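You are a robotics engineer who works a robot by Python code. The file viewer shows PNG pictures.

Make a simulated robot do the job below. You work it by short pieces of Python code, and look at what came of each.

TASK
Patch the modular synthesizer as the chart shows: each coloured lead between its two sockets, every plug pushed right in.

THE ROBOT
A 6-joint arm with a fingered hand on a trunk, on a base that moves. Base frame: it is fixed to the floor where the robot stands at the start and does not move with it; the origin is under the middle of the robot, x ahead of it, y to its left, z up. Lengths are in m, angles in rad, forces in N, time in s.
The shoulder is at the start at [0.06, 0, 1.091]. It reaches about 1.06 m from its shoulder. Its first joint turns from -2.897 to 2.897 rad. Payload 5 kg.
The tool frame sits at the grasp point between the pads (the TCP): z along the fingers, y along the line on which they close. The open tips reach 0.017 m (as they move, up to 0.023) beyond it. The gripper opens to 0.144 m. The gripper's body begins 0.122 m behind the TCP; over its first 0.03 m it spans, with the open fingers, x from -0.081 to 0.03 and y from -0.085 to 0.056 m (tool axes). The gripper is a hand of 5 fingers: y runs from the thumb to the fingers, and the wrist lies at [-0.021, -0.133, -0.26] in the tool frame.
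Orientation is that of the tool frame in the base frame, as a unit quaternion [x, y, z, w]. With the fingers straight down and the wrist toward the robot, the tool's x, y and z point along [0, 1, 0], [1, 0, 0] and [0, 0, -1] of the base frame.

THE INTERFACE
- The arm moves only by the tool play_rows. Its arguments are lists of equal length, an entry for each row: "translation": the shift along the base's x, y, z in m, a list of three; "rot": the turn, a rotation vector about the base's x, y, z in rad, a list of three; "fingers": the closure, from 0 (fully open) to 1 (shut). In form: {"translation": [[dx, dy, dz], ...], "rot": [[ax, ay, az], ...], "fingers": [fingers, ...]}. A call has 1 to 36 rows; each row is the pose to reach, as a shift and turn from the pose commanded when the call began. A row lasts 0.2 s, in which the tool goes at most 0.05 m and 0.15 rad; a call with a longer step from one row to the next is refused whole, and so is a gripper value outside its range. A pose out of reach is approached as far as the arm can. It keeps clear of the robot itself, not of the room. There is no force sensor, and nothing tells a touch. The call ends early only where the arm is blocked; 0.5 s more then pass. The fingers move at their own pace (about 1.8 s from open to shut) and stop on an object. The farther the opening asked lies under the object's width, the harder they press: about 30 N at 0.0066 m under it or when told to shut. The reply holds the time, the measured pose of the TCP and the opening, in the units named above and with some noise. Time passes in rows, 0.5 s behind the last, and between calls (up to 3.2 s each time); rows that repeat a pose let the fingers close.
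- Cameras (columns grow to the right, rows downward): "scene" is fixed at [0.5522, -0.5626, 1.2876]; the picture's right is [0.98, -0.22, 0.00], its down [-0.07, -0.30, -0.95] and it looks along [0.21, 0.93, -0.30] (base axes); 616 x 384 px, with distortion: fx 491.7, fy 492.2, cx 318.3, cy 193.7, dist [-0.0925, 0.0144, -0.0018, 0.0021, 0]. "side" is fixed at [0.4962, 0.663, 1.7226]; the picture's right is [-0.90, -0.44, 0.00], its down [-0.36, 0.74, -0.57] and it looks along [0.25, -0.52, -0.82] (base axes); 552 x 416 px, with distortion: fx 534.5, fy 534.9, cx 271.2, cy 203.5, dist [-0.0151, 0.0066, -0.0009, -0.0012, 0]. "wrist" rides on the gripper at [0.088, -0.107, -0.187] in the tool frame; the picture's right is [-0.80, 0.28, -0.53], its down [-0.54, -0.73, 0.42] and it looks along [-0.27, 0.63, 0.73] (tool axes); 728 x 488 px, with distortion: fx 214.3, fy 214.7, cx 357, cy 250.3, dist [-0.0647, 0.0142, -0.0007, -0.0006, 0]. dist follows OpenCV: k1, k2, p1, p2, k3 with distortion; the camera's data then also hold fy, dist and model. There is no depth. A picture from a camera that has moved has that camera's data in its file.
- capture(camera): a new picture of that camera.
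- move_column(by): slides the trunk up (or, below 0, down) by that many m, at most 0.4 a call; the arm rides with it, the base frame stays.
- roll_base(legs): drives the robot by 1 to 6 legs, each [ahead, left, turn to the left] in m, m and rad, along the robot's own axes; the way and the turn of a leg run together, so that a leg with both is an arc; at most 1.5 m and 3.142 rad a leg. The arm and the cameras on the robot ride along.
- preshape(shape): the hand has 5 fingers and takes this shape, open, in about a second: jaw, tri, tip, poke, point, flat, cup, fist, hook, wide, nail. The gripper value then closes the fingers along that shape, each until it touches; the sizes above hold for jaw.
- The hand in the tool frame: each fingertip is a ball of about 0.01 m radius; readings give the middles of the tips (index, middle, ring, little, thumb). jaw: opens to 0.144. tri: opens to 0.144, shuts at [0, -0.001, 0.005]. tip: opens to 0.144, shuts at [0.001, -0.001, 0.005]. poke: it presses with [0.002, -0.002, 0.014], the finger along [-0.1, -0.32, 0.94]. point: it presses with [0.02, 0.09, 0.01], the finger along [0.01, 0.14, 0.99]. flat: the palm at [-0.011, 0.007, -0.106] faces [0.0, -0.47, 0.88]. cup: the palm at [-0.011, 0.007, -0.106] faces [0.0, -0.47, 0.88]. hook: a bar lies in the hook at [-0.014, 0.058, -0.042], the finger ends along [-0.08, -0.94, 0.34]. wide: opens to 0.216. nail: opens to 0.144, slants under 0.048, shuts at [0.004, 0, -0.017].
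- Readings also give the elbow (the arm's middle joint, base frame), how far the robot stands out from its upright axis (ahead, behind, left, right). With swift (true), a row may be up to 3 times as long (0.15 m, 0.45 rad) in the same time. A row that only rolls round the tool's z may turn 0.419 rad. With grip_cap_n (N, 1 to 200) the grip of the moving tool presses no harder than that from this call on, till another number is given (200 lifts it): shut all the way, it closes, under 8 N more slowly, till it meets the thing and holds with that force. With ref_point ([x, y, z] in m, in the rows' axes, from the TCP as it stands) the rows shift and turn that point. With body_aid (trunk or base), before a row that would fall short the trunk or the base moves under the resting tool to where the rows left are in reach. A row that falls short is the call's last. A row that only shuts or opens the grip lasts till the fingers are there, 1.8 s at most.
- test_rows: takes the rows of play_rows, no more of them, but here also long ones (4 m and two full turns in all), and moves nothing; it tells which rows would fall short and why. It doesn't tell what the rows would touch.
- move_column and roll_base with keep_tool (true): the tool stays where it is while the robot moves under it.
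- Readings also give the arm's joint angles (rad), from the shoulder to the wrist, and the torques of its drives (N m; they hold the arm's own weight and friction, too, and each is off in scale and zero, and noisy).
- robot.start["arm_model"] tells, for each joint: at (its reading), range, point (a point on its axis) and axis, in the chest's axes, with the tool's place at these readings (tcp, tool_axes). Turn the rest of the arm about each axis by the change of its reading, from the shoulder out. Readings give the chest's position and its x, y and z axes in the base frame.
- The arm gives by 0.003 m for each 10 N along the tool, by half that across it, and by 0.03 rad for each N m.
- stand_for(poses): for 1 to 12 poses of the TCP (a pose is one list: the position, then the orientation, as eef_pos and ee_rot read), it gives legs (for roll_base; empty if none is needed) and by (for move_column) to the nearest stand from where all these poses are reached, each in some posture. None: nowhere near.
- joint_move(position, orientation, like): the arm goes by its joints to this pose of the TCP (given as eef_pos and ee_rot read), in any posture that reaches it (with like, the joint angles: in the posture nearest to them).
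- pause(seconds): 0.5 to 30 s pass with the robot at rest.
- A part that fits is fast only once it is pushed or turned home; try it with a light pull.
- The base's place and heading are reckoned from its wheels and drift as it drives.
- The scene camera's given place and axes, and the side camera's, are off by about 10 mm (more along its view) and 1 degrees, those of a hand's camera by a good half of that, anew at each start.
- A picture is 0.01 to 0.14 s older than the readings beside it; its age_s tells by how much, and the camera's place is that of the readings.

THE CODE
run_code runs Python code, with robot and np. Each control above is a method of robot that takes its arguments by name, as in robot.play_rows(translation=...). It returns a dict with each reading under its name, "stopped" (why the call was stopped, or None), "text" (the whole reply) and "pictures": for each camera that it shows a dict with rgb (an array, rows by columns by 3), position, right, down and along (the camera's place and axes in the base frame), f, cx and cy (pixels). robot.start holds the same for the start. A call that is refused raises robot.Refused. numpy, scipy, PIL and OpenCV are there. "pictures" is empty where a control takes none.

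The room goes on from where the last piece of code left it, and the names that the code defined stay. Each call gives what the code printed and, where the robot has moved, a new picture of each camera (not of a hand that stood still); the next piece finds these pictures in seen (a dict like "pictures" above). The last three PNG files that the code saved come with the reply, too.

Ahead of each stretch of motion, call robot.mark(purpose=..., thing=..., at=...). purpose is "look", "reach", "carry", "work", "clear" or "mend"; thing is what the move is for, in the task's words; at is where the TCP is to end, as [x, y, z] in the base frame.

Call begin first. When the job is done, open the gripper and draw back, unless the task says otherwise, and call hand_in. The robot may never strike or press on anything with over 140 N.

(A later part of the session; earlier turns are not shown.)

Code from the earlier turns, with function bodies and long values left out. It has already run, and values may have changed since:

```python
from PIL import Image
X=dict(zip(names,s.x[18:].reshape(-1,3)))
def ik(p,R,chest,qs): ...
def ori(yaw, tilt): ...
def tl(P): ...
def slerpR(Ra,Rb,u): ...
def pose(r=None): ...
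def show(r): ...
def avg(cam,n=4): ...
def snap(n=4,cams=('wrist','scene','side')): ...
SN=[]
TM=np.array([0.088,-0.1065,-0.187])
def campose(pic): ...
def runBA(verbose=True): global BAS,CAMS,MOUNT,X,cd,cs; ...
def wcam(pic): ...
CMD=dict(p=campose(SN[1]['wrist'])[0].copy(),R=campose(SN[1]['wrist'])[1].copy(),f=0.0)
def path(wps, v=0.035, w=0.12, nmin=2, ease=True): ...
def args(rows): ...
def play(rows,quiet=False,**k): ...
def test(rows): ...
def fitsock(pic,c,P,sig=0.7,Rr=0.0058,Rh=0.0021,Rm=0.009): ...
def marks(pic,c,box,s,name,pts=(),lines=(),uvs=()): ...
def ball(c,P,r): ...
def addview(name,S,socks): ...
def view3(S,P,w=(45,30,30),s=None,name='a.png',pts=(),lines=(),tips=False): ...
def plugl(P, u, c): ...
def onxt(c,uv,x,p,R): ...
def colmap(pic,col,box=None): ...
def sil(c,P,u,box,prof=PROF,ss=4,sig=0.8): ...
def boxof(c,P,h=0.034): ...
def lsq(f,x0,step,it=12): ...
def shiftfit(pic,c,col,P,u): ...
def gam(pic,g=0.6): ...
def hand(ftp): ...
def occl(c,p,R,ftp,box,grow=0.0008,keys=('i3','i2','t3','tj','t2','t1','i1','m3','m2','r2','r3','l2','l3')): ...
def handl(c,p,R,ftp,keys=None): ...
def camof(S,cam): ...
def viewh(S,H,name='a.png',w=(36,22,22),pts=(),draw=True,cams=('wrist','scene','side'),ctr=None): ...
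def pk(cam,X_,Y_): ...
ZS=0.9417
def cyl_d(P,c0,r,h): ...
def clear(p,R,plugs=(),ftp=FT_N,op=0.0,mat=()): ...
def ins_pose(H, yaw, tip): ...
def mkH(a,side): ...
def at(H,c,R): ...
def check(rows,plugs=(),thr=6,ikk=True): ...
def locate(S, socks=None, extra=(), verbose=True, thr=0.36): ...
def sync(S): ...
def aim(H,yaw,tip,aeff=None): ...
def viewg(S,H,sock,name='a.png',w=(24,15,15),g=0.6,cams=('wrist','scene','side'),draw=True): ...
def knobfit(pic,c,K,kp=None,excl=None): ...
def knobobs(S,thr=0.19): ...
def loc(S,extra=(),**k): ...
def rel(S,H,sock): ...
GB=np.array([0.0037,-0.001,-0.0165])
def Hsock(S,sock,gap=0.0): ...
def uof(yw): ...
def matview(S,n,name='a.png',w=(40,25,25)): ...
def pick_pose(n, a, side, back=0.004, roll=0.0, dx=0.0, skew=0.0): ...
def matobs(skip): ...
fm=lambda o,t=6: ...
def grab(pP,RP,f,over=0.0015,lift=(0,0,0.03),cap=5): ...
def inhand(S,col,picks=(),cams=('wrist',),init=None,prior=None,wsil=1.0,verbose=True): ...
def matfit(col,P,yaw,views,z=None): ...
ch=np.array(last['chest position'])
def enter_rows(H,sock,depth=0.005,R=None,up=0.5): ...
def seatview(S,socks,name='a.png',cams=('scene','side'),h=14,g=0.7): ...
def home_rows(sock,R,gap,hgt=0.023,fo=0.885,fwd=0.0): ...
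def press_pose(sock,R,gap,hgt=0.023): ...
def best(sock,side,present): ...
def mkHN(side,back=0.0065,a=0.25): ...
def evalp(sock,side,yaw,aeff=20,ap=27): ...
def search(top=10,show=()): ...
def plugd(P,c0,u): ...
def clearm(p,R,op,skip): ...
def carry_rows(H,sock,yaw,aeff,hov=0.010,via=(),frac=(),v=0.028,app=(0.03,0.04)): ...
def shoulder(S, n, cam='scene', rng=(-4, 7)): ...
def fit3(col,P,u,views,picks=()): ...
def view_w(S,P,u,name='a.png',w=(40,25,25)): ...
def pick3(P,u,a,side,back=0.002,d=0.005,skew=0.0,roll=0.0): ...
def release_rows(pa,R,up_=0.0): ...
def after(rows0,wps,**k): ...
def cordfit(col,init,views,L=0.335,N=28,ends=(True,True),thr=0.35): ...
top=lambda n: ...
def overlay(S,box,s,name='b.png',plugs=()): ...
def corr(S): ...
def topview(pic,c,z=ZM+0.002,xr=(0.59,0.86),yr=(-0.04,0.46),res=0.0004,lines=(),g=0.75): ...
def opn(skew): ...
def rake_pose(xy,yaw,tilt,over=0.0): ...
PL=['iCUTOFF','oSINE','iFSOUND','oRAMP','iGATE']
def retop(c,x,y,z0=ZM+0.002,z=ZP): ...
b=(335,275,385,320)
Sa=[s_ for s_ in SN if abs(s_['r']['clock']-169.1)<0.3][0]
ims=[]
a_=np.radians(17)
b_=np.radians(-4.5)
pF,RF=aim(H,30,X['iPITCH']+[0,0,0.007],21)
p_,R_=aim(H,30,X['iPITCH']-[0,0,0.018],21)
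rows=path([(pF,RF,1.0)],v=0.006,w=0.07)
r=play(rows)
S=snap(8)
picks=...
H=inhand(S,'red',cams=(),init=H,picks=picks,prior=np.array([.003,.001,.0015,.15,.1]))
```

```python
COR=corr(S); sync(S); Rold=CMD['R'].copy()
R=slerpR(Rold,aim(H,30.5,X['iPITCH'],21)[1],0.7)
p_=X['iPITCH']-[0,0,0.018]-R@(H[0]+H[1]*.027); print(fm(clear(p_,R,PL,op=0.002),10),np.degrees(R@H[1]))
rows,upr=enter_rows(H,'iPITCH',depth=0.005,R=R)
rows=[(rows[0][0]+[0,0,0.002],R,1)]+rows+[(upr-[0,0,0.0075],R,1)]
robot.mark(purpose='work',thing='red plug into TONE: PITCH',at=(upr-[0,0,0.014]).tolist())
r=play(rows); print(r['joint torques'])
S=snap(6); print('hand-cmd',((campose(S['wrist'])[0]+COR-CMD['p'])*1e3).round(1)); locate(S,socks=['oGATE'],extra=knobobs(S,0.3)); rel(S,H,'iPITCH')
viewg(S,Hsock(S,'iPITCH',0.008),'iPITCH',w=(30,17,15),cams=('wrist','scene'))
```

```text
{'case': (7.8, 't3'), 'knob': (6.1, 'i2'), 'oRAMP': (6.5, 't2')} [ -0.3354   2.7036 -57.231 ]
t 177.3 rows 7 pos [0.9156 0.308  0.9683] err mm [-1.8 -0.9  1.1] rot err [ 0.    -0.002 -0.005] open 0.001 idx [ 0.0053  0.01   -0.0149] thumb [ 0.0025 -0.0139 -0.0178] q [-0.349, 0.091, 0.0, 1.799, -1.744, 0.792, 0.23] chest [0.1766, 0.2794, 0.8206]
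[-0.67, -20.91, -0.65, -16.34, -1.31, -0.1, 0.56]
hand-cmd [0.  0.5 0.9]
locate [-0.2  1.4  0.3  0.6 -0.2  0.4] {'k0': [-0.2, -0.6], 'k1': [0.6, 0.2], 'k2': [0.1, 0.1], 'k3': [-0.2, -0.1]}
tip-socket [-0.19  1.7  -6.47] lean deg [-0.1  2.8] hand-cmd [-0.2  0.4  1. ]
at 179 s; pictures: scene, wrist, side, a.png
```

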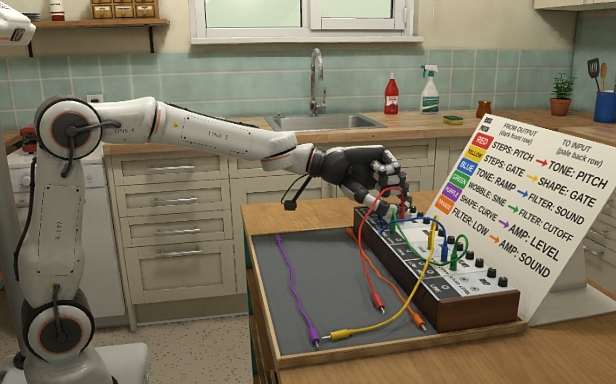

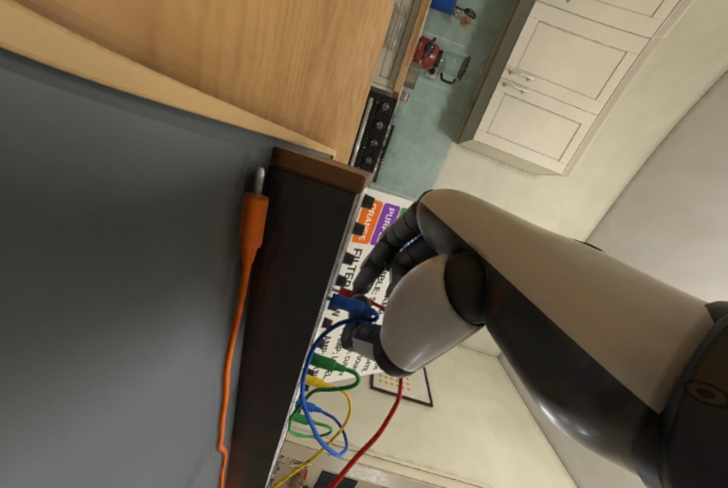

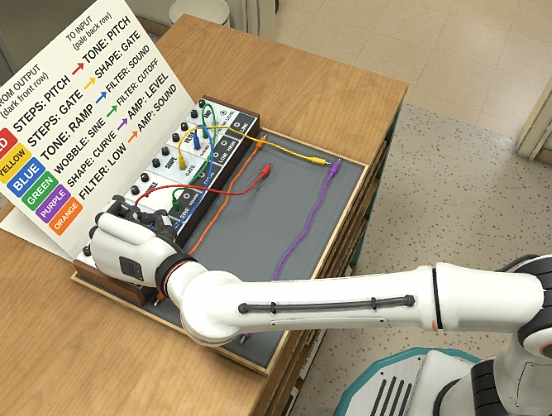

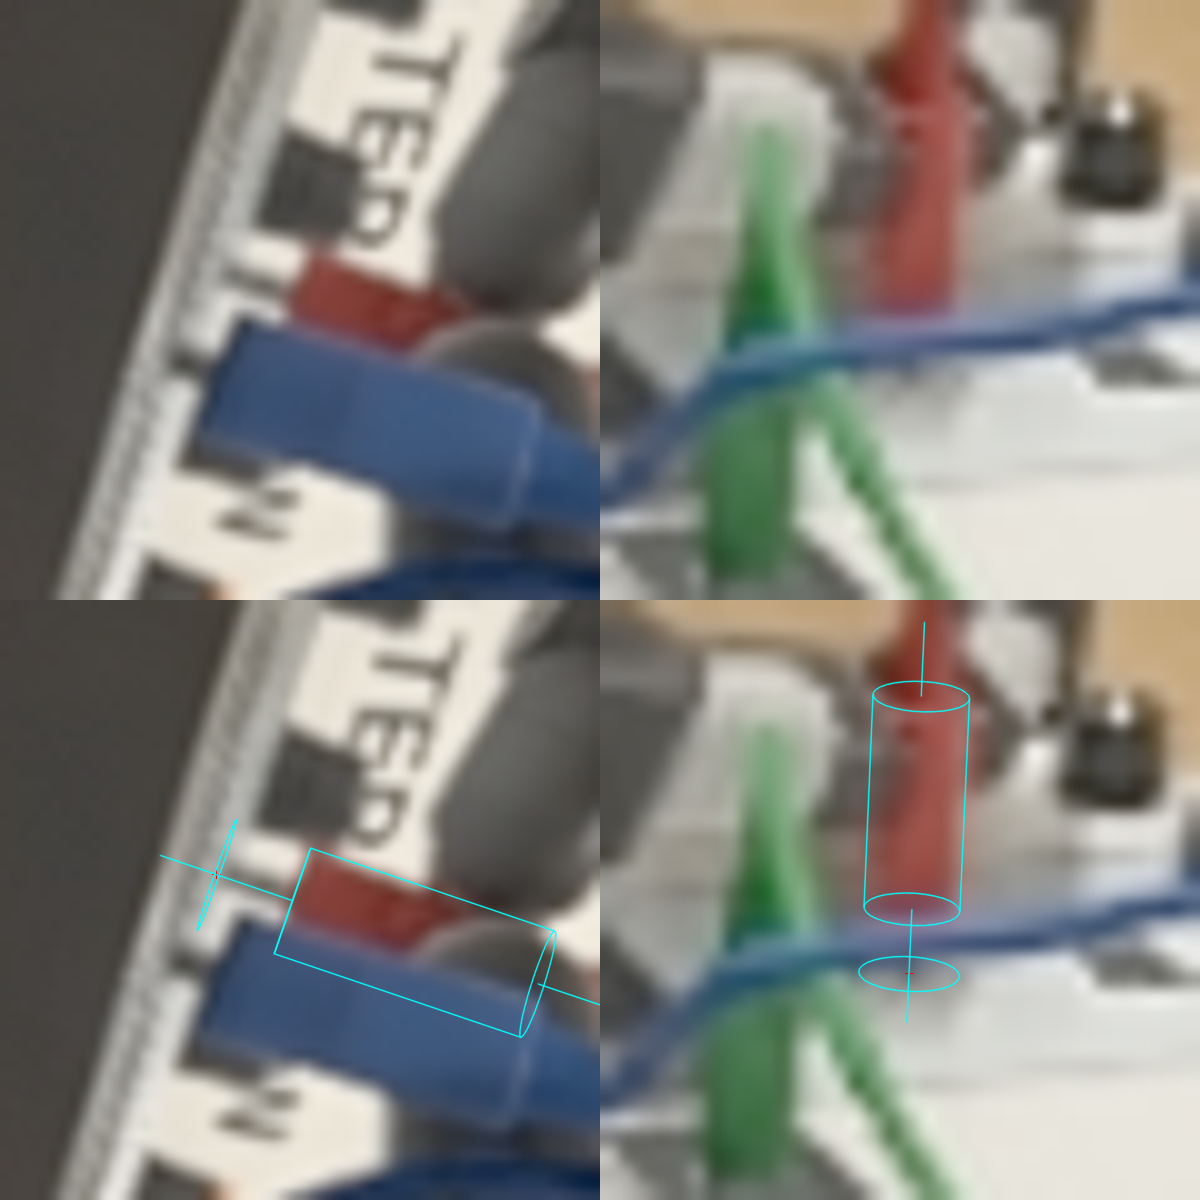

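```python
o_=np.array([0.0,0.0003,0])
rows=[(upr+o_-[0,0,d],R,1) for i,d in enumerate((0.010,0.014,0.018,0.0215,0.024))]
r=play(rows,grip_cap_n=20); print(r['joint torques'])
S=snap(8); pa=campose(S['wrist'])[0]+COR; print('hand-seat',((pa-upr+[0,0,0.014])*1e3).round(1))
print(shoulder(S,'iPITCH'),fm(clear(pa,R,PL,op=0.002),8))
locate(S,socks=['oGATE'],extra=knobobs(S,0.3)); viewg(S,Hsock(S,'iPITCH'),'iPITCH',w=(30,17,15),cams=('wrist','scene'))
```

```text
t 180.8 rows 5 pos [0.9178 0.3095 0.9571] err mm [0.4 0.3 6.4] rot err [-0.002 -0.01  -0.   ] open 0.0 idx [ 0.0053  0.01   -0.0149] thumb [-0.0003 -0.0131 -0.0183] q [-0.351, 0.099, 0.0, 1.819, -1.789, 0.792, 0.286] chest [0.1754, 0.2797, 0.8203]
[0.09, -14.66, -0.7, -9.83, 0.76, 0.12, 0.88]
hand-seat [-0.3  1.7 -0.9]
(-0.75, 6.7) {'oRAMP': (4.6, 't3')}
locate [0. 0. 0. 0. 0. 0.] {}
at 181 s; pictures: scene, wrist, side, a.png
```

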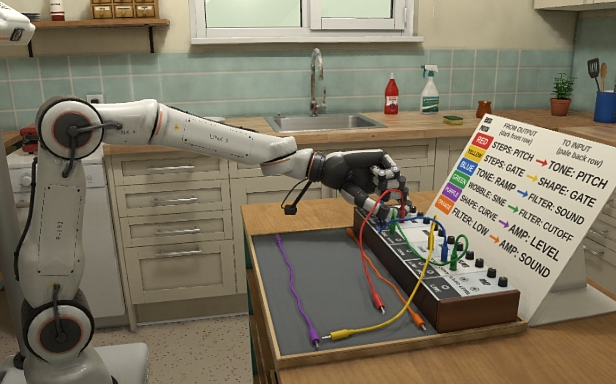

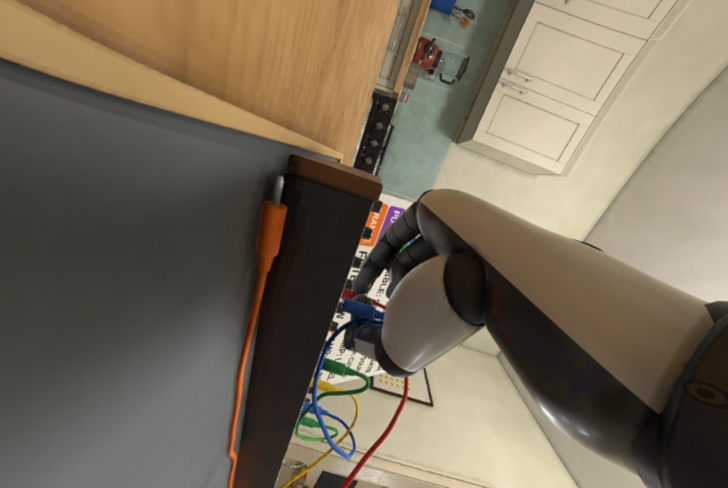

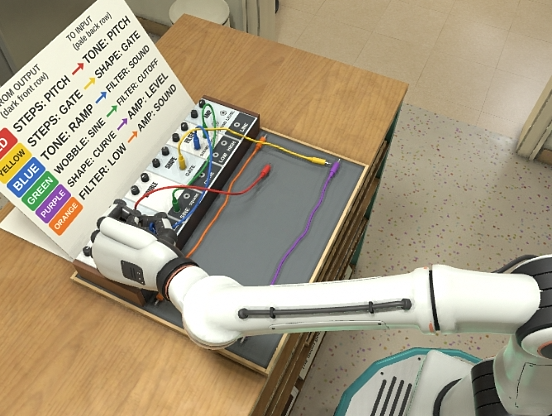

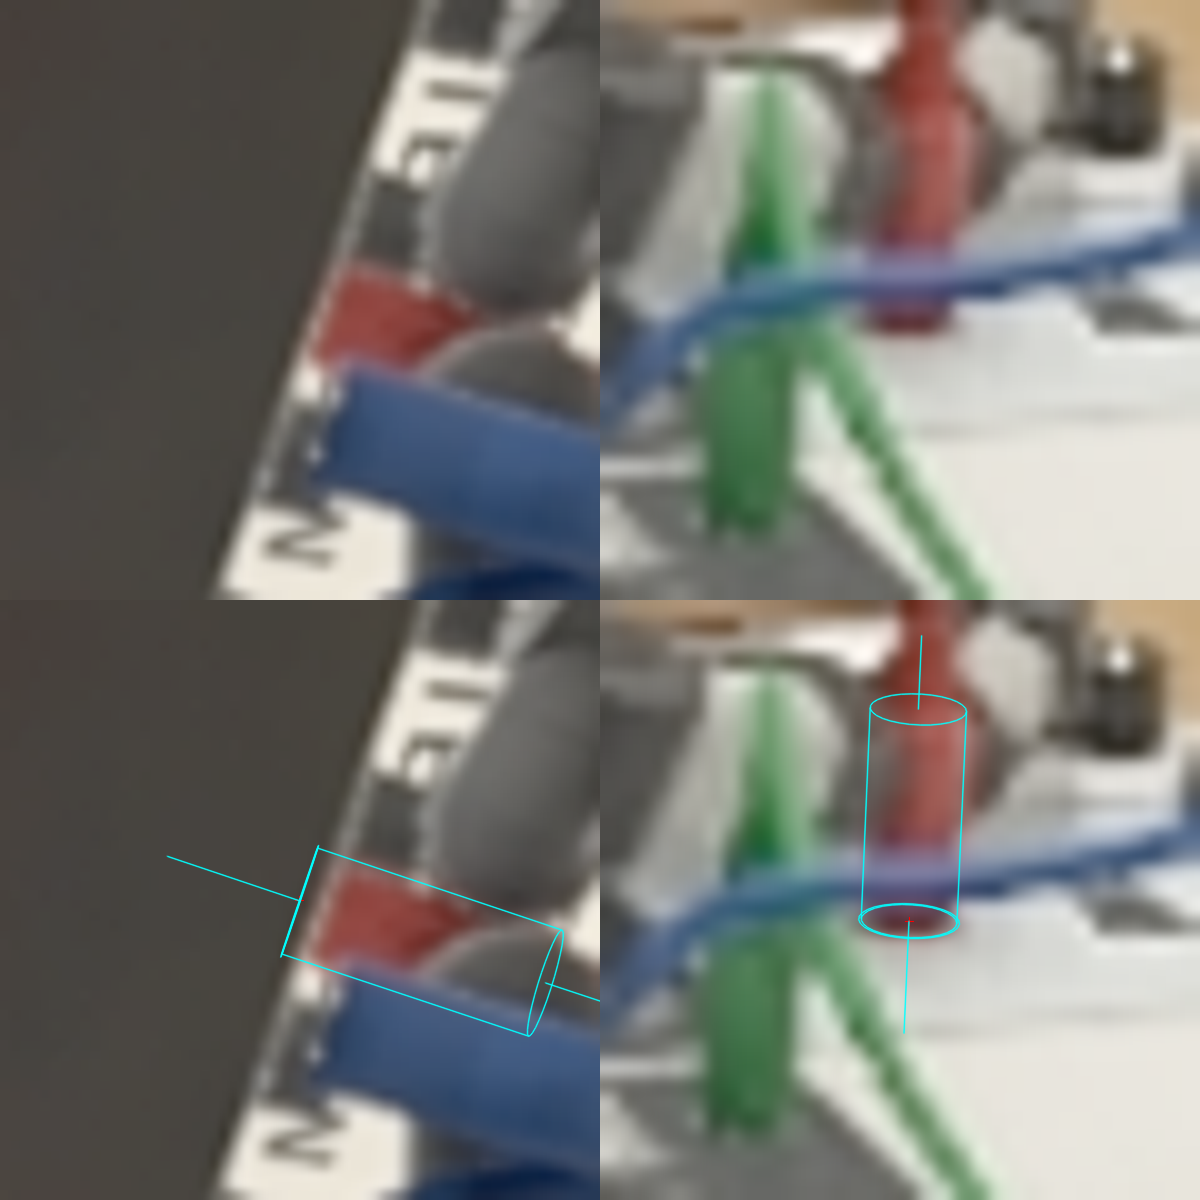

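```python
PL=['iCUTOFF','oSINE','iFSOUND','oRAMP','iGATE','iPITCH']
bk=-R[:,2]; R2=ori(14,24-90); bk2=-R2[:,2]
pG=press_pose('oRAMP',R2,0.0045,0.0215)
rows0=release_rows(pa,R)
rows=after(rows0,[(pa+bk*0.008+[0,0,0.026],R,0.88),(pa+[-0.008,0.022,0.042],R,0.88),(pa+[-0.022,0.052,0.038],slerpR(R,R2,0.5),0.87),(pG+bk2*0.032+[0,0,0.002],R2,0.87)],v=[0.012,0.016,0.02,0.02],w=0.12)
check(rows0+rows,PL); test(rows0+rows)
for p_,R_,f_ in rows0+rows: print(((p_+R_@GB-[0,0,ZS])*1e3).round(0),fm(clear(p_-[0,0,0.004],R_,['oRAMP'],op=0.014),12).get('oRAMP'),fm(clear(p_,R_,['iPITCH'],op=0.014),6))
print(fm(clear(pG,R2,PL,op=0.016),12),fm(clear(pG-[0,0,0.009],R2,PL,op=0.003),12))
robot.mark(purpose='clear',thing='red plug in TONE: PITCH',at=rows[4][0].tolist())
play(rows0+rows[:5],quiet=True)
robot.mark(purpose='mend',thing='blue plug in TONE: RAMP, pushed up by its cord',at=pG.tolist())
r=play(rows[5:])
S=snap(8); locate(S,socks=['oGATE','oPITCH','iCLOCK'],extra=knobobs(S,0.3))
viewg(S,Hsock(S,'oRAMP'),'oRAMP',w=(30,17,17)); seatview(S,['iPITCH','oRAMP','oSINE'],'b.png')
```

```text
rows 13 near {'oRAMP': (3.9, 't3', 3), 'iPITCH': (-1.0, 't3', 0)}
q end [-0.52  0.2   1.6  -1.68  1.31 -0.01  0.  ] min|q6| 0.79 max step [0.06 0.05 0.07 0.03 0.15 0.05] ikerr 0.0
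every row is in reach
fingertips at the last pose, as now bent (base frame): [[0.874, 0.362, 0.981], [0.849, 0.413, 1.024], [0.846, 0.412, 1.049], [0.844, 0.411, 1.069], [0.852, 0.357, 0.987]]
[908. 324.  20.] (6.3, 't3') {'knob': (4.1, 'i2'), 'iPITCH': (4.9, 't3')}
[908. 324.  24.] (6.3, 't3') {'iPITCH': (4.9, 't3')}
[908. 324.  28.] (6.3, 't3') {'iPITCH': (5.0, 't3')}
[906. 327.  33.] (3.8, 't3') {}
[906. 327.  36.] (4.6, 't3') {}
[905. 329.  44.] (4.4, 't3') {}
[903. 334.  54.] (6.5, 't3') {}
[900. 346.  63.] None {}
[895. 365.  62.] None {}
[888. 378.  59.] None {}
[877. 375.  52.] None {}
[868. 366.  45.] None {}
[863. 361.  41.] None {}
{'oRAMP': (5.8, 't3')} {'case': (6.9, 'i2'), 'oRAMP': (-0.7, 't3')}
t 185.0 rows 4 pos [0.8677 0.3428 0.979 ] err mm [-0.6 -2.  -0.3] rot err [-0.009 -0.004 -0.009] open 0.019 idx [ 0.0046  0.0196 -0.0158] thumb [ 0.0029 -0.0211 -0.018 ] q [-0.517, 0.199, 0.0, 1.602, -1.689, 1.323, -0.009] chest [0.1765, 0.2796, 0.8206]
locate [ 0.4  1.  -1.7 -1.7  1.6  1.3] {'k0': [-0.4, -0.2], 'k1': [0.2, 0.1], 'k2': [-0.1, -0.1], 'k3': [0.1, -0.0]}
at 185 s; pictures: scene, wrist, side, a.png, b.png
```

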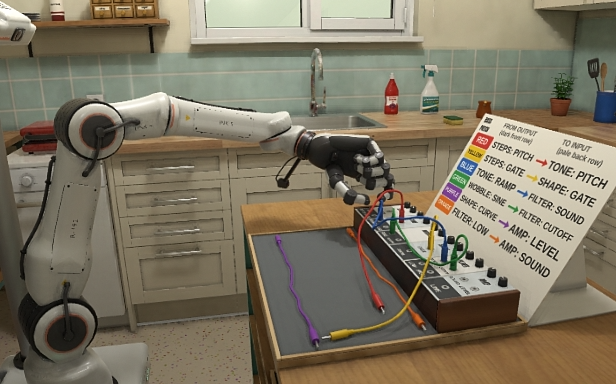

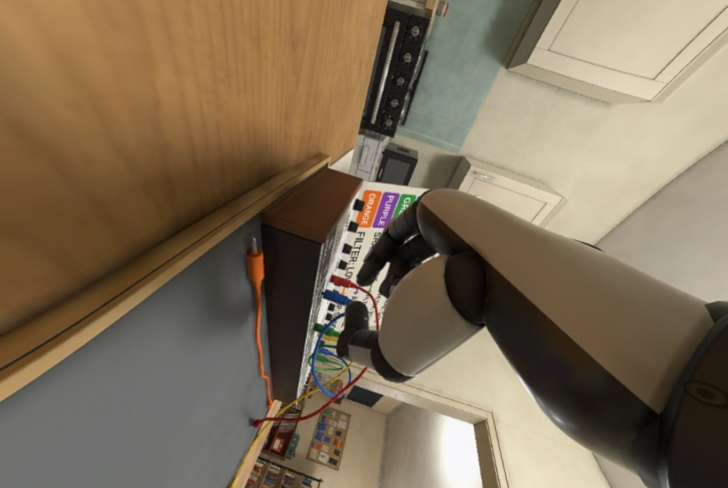

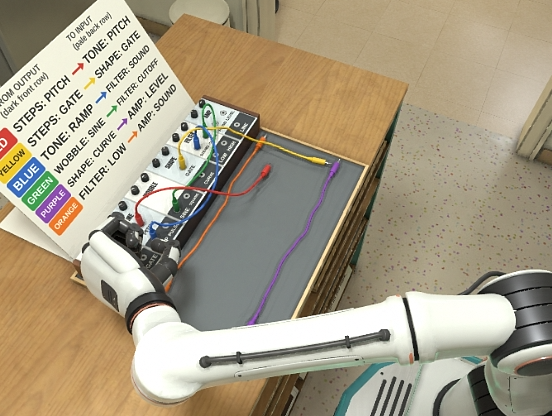

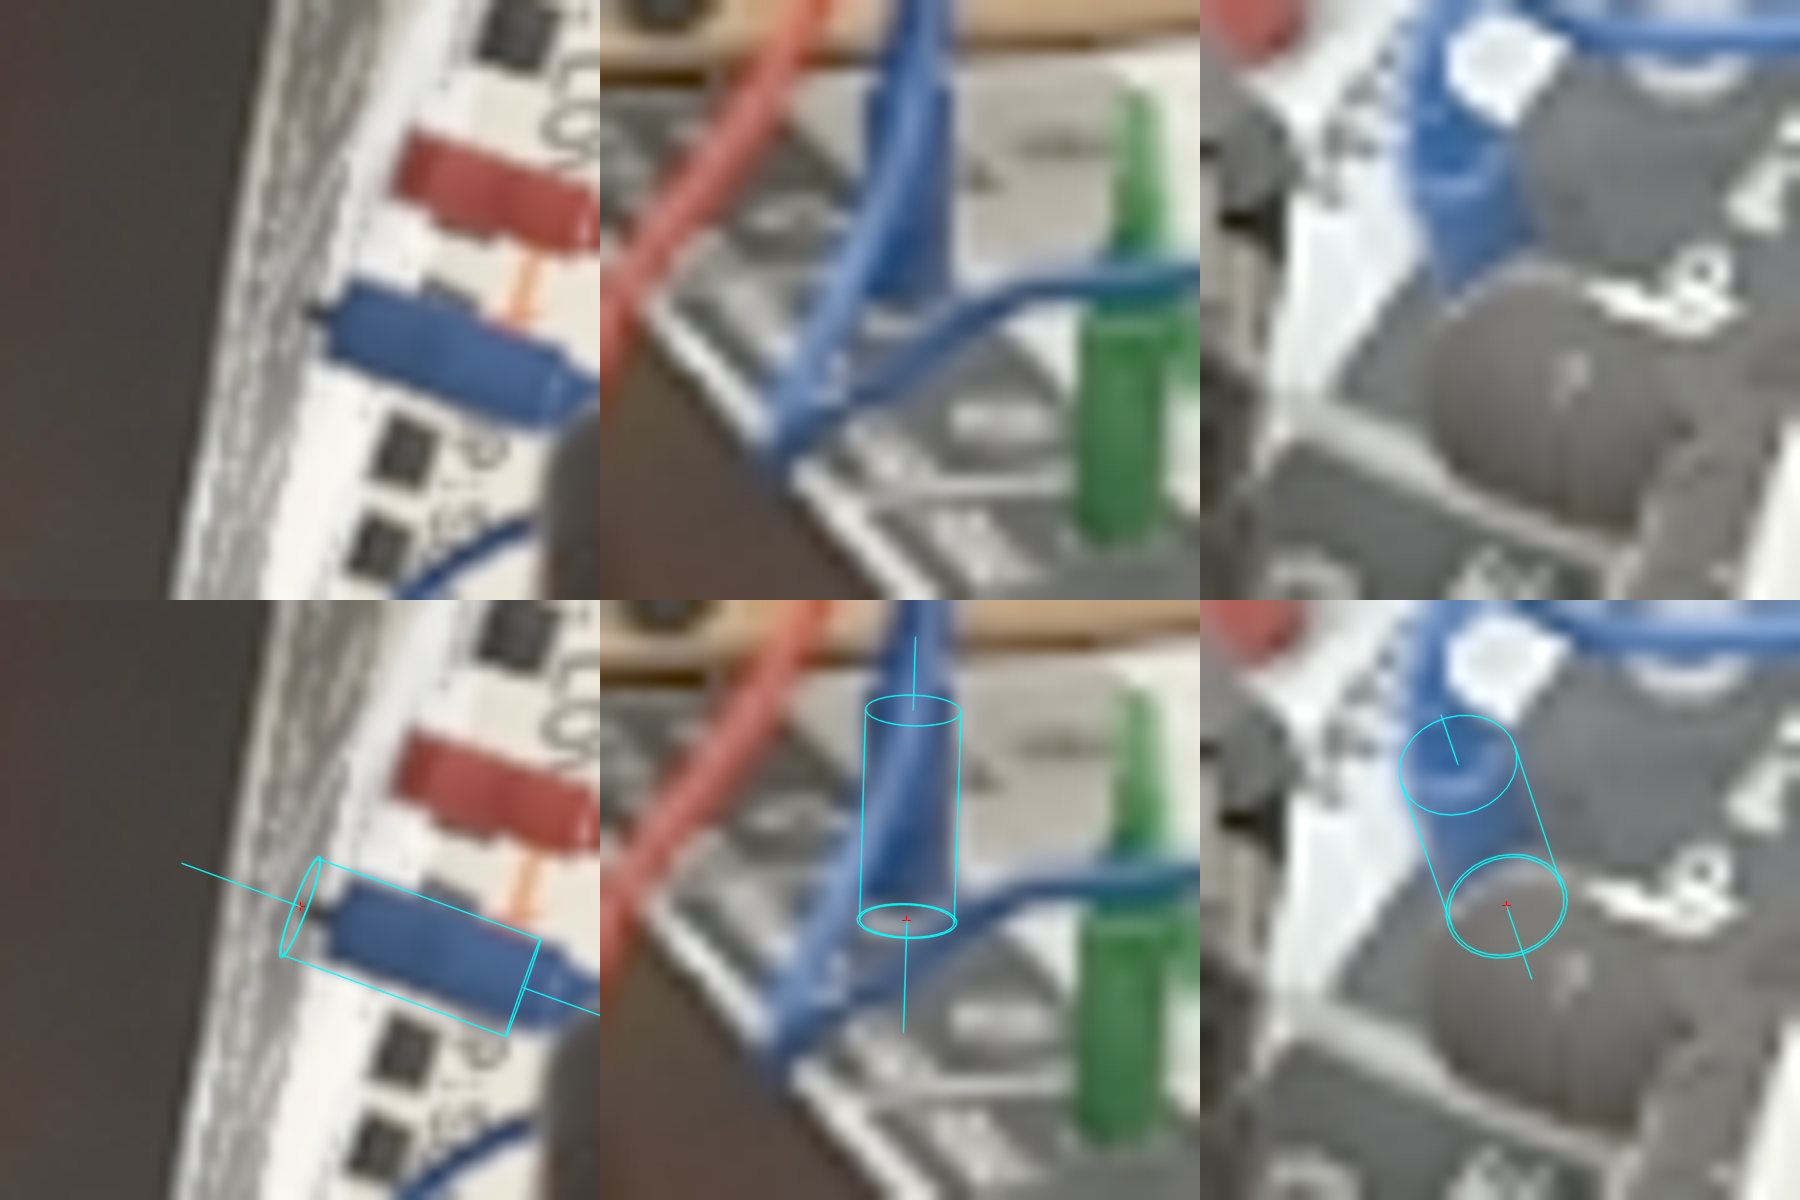

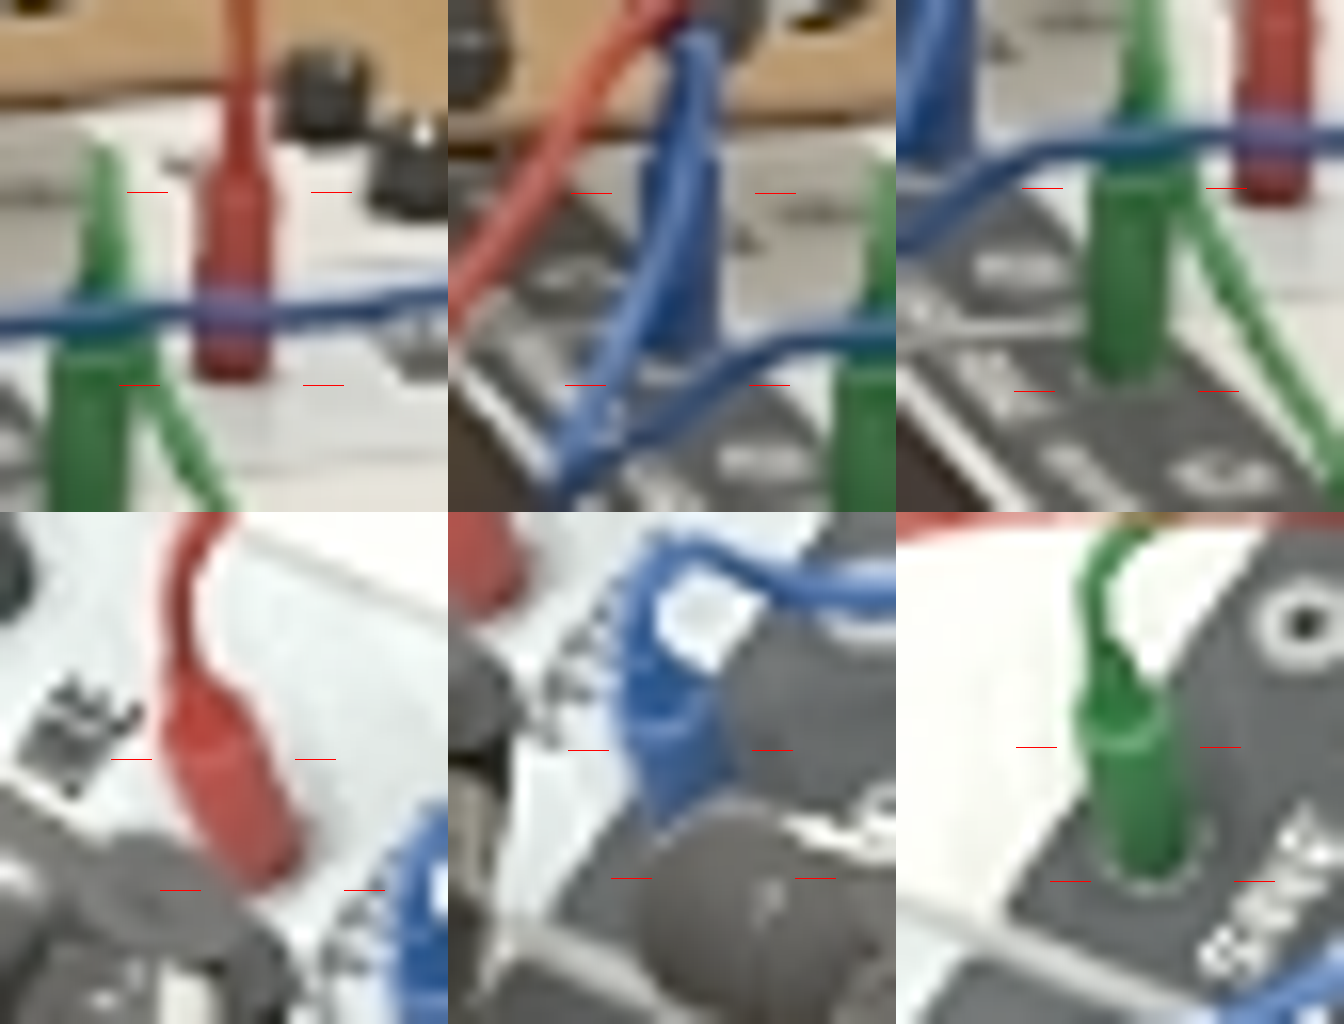

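```python
COR=corr(S); sync(S); R=R2
pG=press_pose('oRAMP',R2,0.004,0.0215)
rows=path([(pG,R2,0.875)],v=0.012)
r=play(rows,quiet=True)
r=play([(pG,R2,1.0)],grip_cap_n=22)
r=play([(pG-[0,0,d],R2,1.0) for d in (0.003,0.007,0.010,0.012)]); print(r['joint torques'])
S=snap(8); pa=campose(S['wrist'])[0]+COR
print(shoulder(S,'oRAMP')); viewg(S,Hsock(S,'oRAMP'),'oRAMP',w=(30,17,17))
```

```text
t 187.5 rows 1 pos [0.877  0.3165 0.9631] err mm [ 1.6  0.  -0.7] rot err [ 0.006 -0.    -0.004] open 0.0064 idx [ 0.0051  0.0124 -0.0174] thumb [ 0.004  -0.014  -0.0192] q [-0.457, 0.18, 0.0, 1.66, -1.677, 1.23, 0.054] chest [0.1765, 0.2795, 0.8207]
t 188.6 rows 4 pos [0.8753 0.3167 0.9588] err mm [-0.1  0.2  7. ] rot err [ 0.01  -0.01  -0.002] open 0.006 idx [ 0.0051  0.0124 -0.0174] thumb [ 0.0023 -0.0135 -0.0193] q [-0.457, 0.182, 0.0, 1.672, -1.686, 1.223, 0.08] chest [0.176, 0.2794, 0.8208]
[-0.67, -17.27, -0.44, -10.71, 0.3, 0.02, 0.74]
(-4.0, 3.5)
at 189 s; pictures: scene, wrist, side, a.png
```

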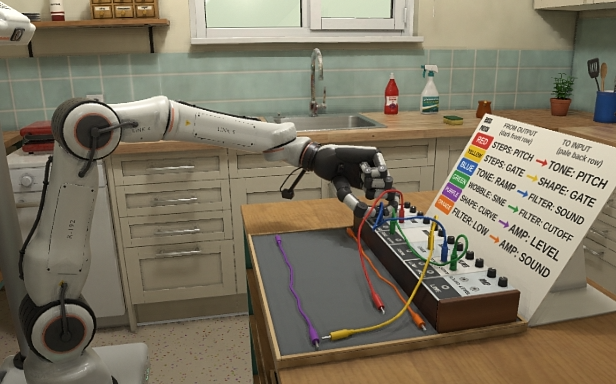

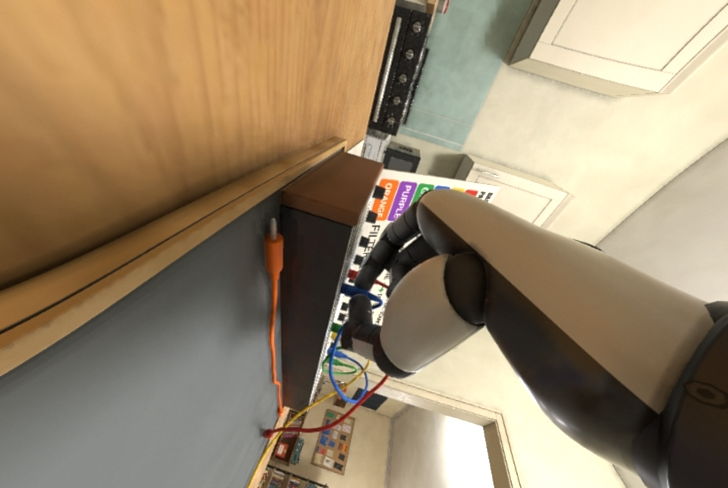

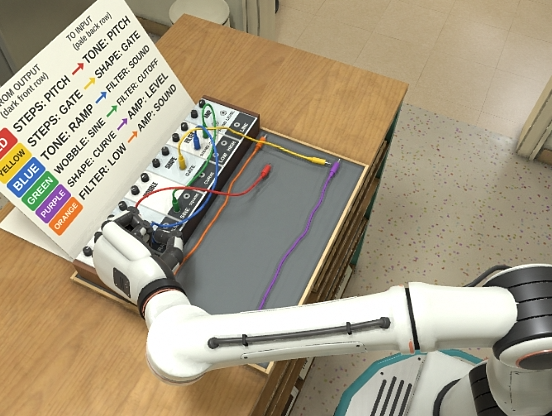

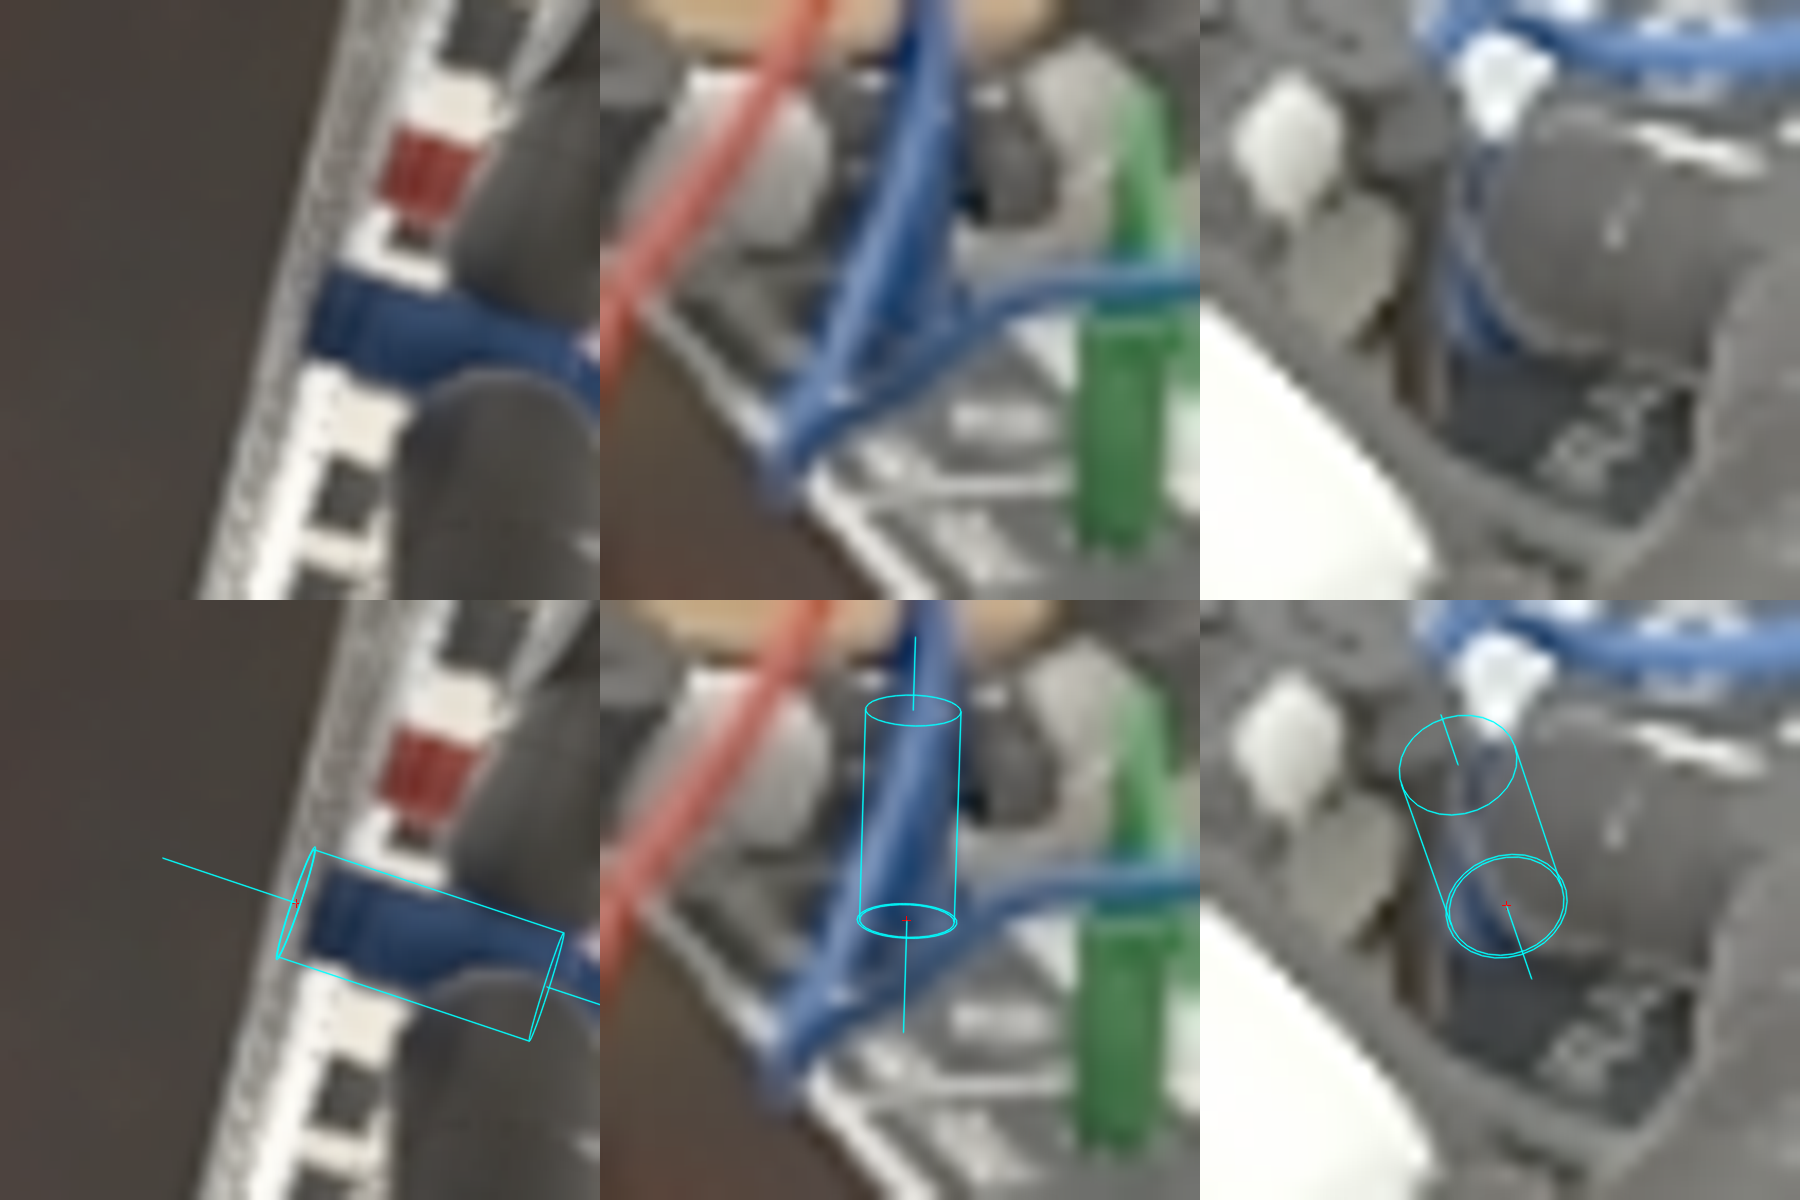

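```python
bk=-R[:,2]
pP,RP=pick_pose('yellowR',15,1,back=0.004,roll=-1,skew=-25,dx=0.001); hov=pP+[0,0,0.024]; fP=0.855
q,e=ik(pP,RP,ch,[0.7,0.25,0,1.3,-0.2,2.2,-2.8]); print(q,e,fm(clearm(pP,RP,0.02,'yellowR'),8))
rows0=[(pa+[0,0,0.0005],R,1.0),(pa+[0,0,0.002],R,0.93),(pa+[0,0,0.003]+bk*0.002,R,0.88)]
rows=after(rows0,[(pa+bk*0.032+[0,0,0.004],R,0.87),(pa+[-0.07,0.055,0.05],slerpR(R,RP,0.12),fP),(np.array([0.715,0.22,1.01]),slerpR(R,RP,0.55),fP),(hov+[0,0.03,0.05],slerpR(R,RP,0.95),fP),(hov,RP,fP)],v=[0.015,0.03,0.038,0.038,0.022],w=0.125)
check(rows0+rows,PL); test(rows0+rows)
robot.mark(purpose='clear',thing='blue plug in TONE: RAMP',at=rows[5][0].tolist())
play(rows0+rows[:6],quiet=True)
S=snap(8); locate(S,socks=['oGATE','oPITCH','iCLOCK'],extra=knobobs(S,0.3))
seatview(S,['iPITCH','oRAMP','oSINE','iGATE','iFSOUND','iCUTOFF'],'b.png')
a_=np.array(Image.fromarray(S['scene']['rgb']).crop((340,170,490,330)).resize((900,960),Image.BICUBIC)); b_=np.array(Image.fromarray(S['side']['rgb']).crop((125,90,285,260)).resize((904,960),Image.BICUBIC))
Image.fromarray(np.concatenate([a_,b_],1)).save('a.png'); overlay(S,(270,200,400,440),5,name='c.png',plugs=PL)
```

```text
[ 0.6556  0.6649  0.      0.8553 -0.712   2.8071 -3.002 ] 0.005832237386096619 {'mat': (1.1, 'i3')}
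rows 24 near {'oRAMP': (-2.5, 't3', 0)}
q end [ 0.66  0.64  0.84 -0.73  2.84 -3.    0.02] min|q6| 1.17 max step [0.17 0.16 0.19 0.3  0.39 0.34] ikerr 0.0157
would fall short: row 21, 22, 23, 24 (row 21: joint 5 at its end (1 is at the shoulder); short by 0.019 m and 0.07 rad; the last pose is in reach with the trunk moved by 0.1 m; with body_aid the robot looks for a place from which the rows are in reach)
fingertips at the last pose, as now bent (base frame): [[0.707, 0.031, 0.929], [0.737, 0.01, 0.99], [0.761, 0.0, 0.992], [0.779, -0.005, 0.994], [0.705, 0.005, 0.931]]
locate [ 0.1  0.3  0.2  0.  -2.3  3.3] {'oGATE': [-0.1, -0.0], 'oPITCH': [-0.0, 0.1], 'k0': [0.0, -0.1], 'k1': [0.2, -0.1], 'k2': [0.1, -0.0]}
at 192 s; pictures: scene, wrist, side, b.png, a.png, c.png
```

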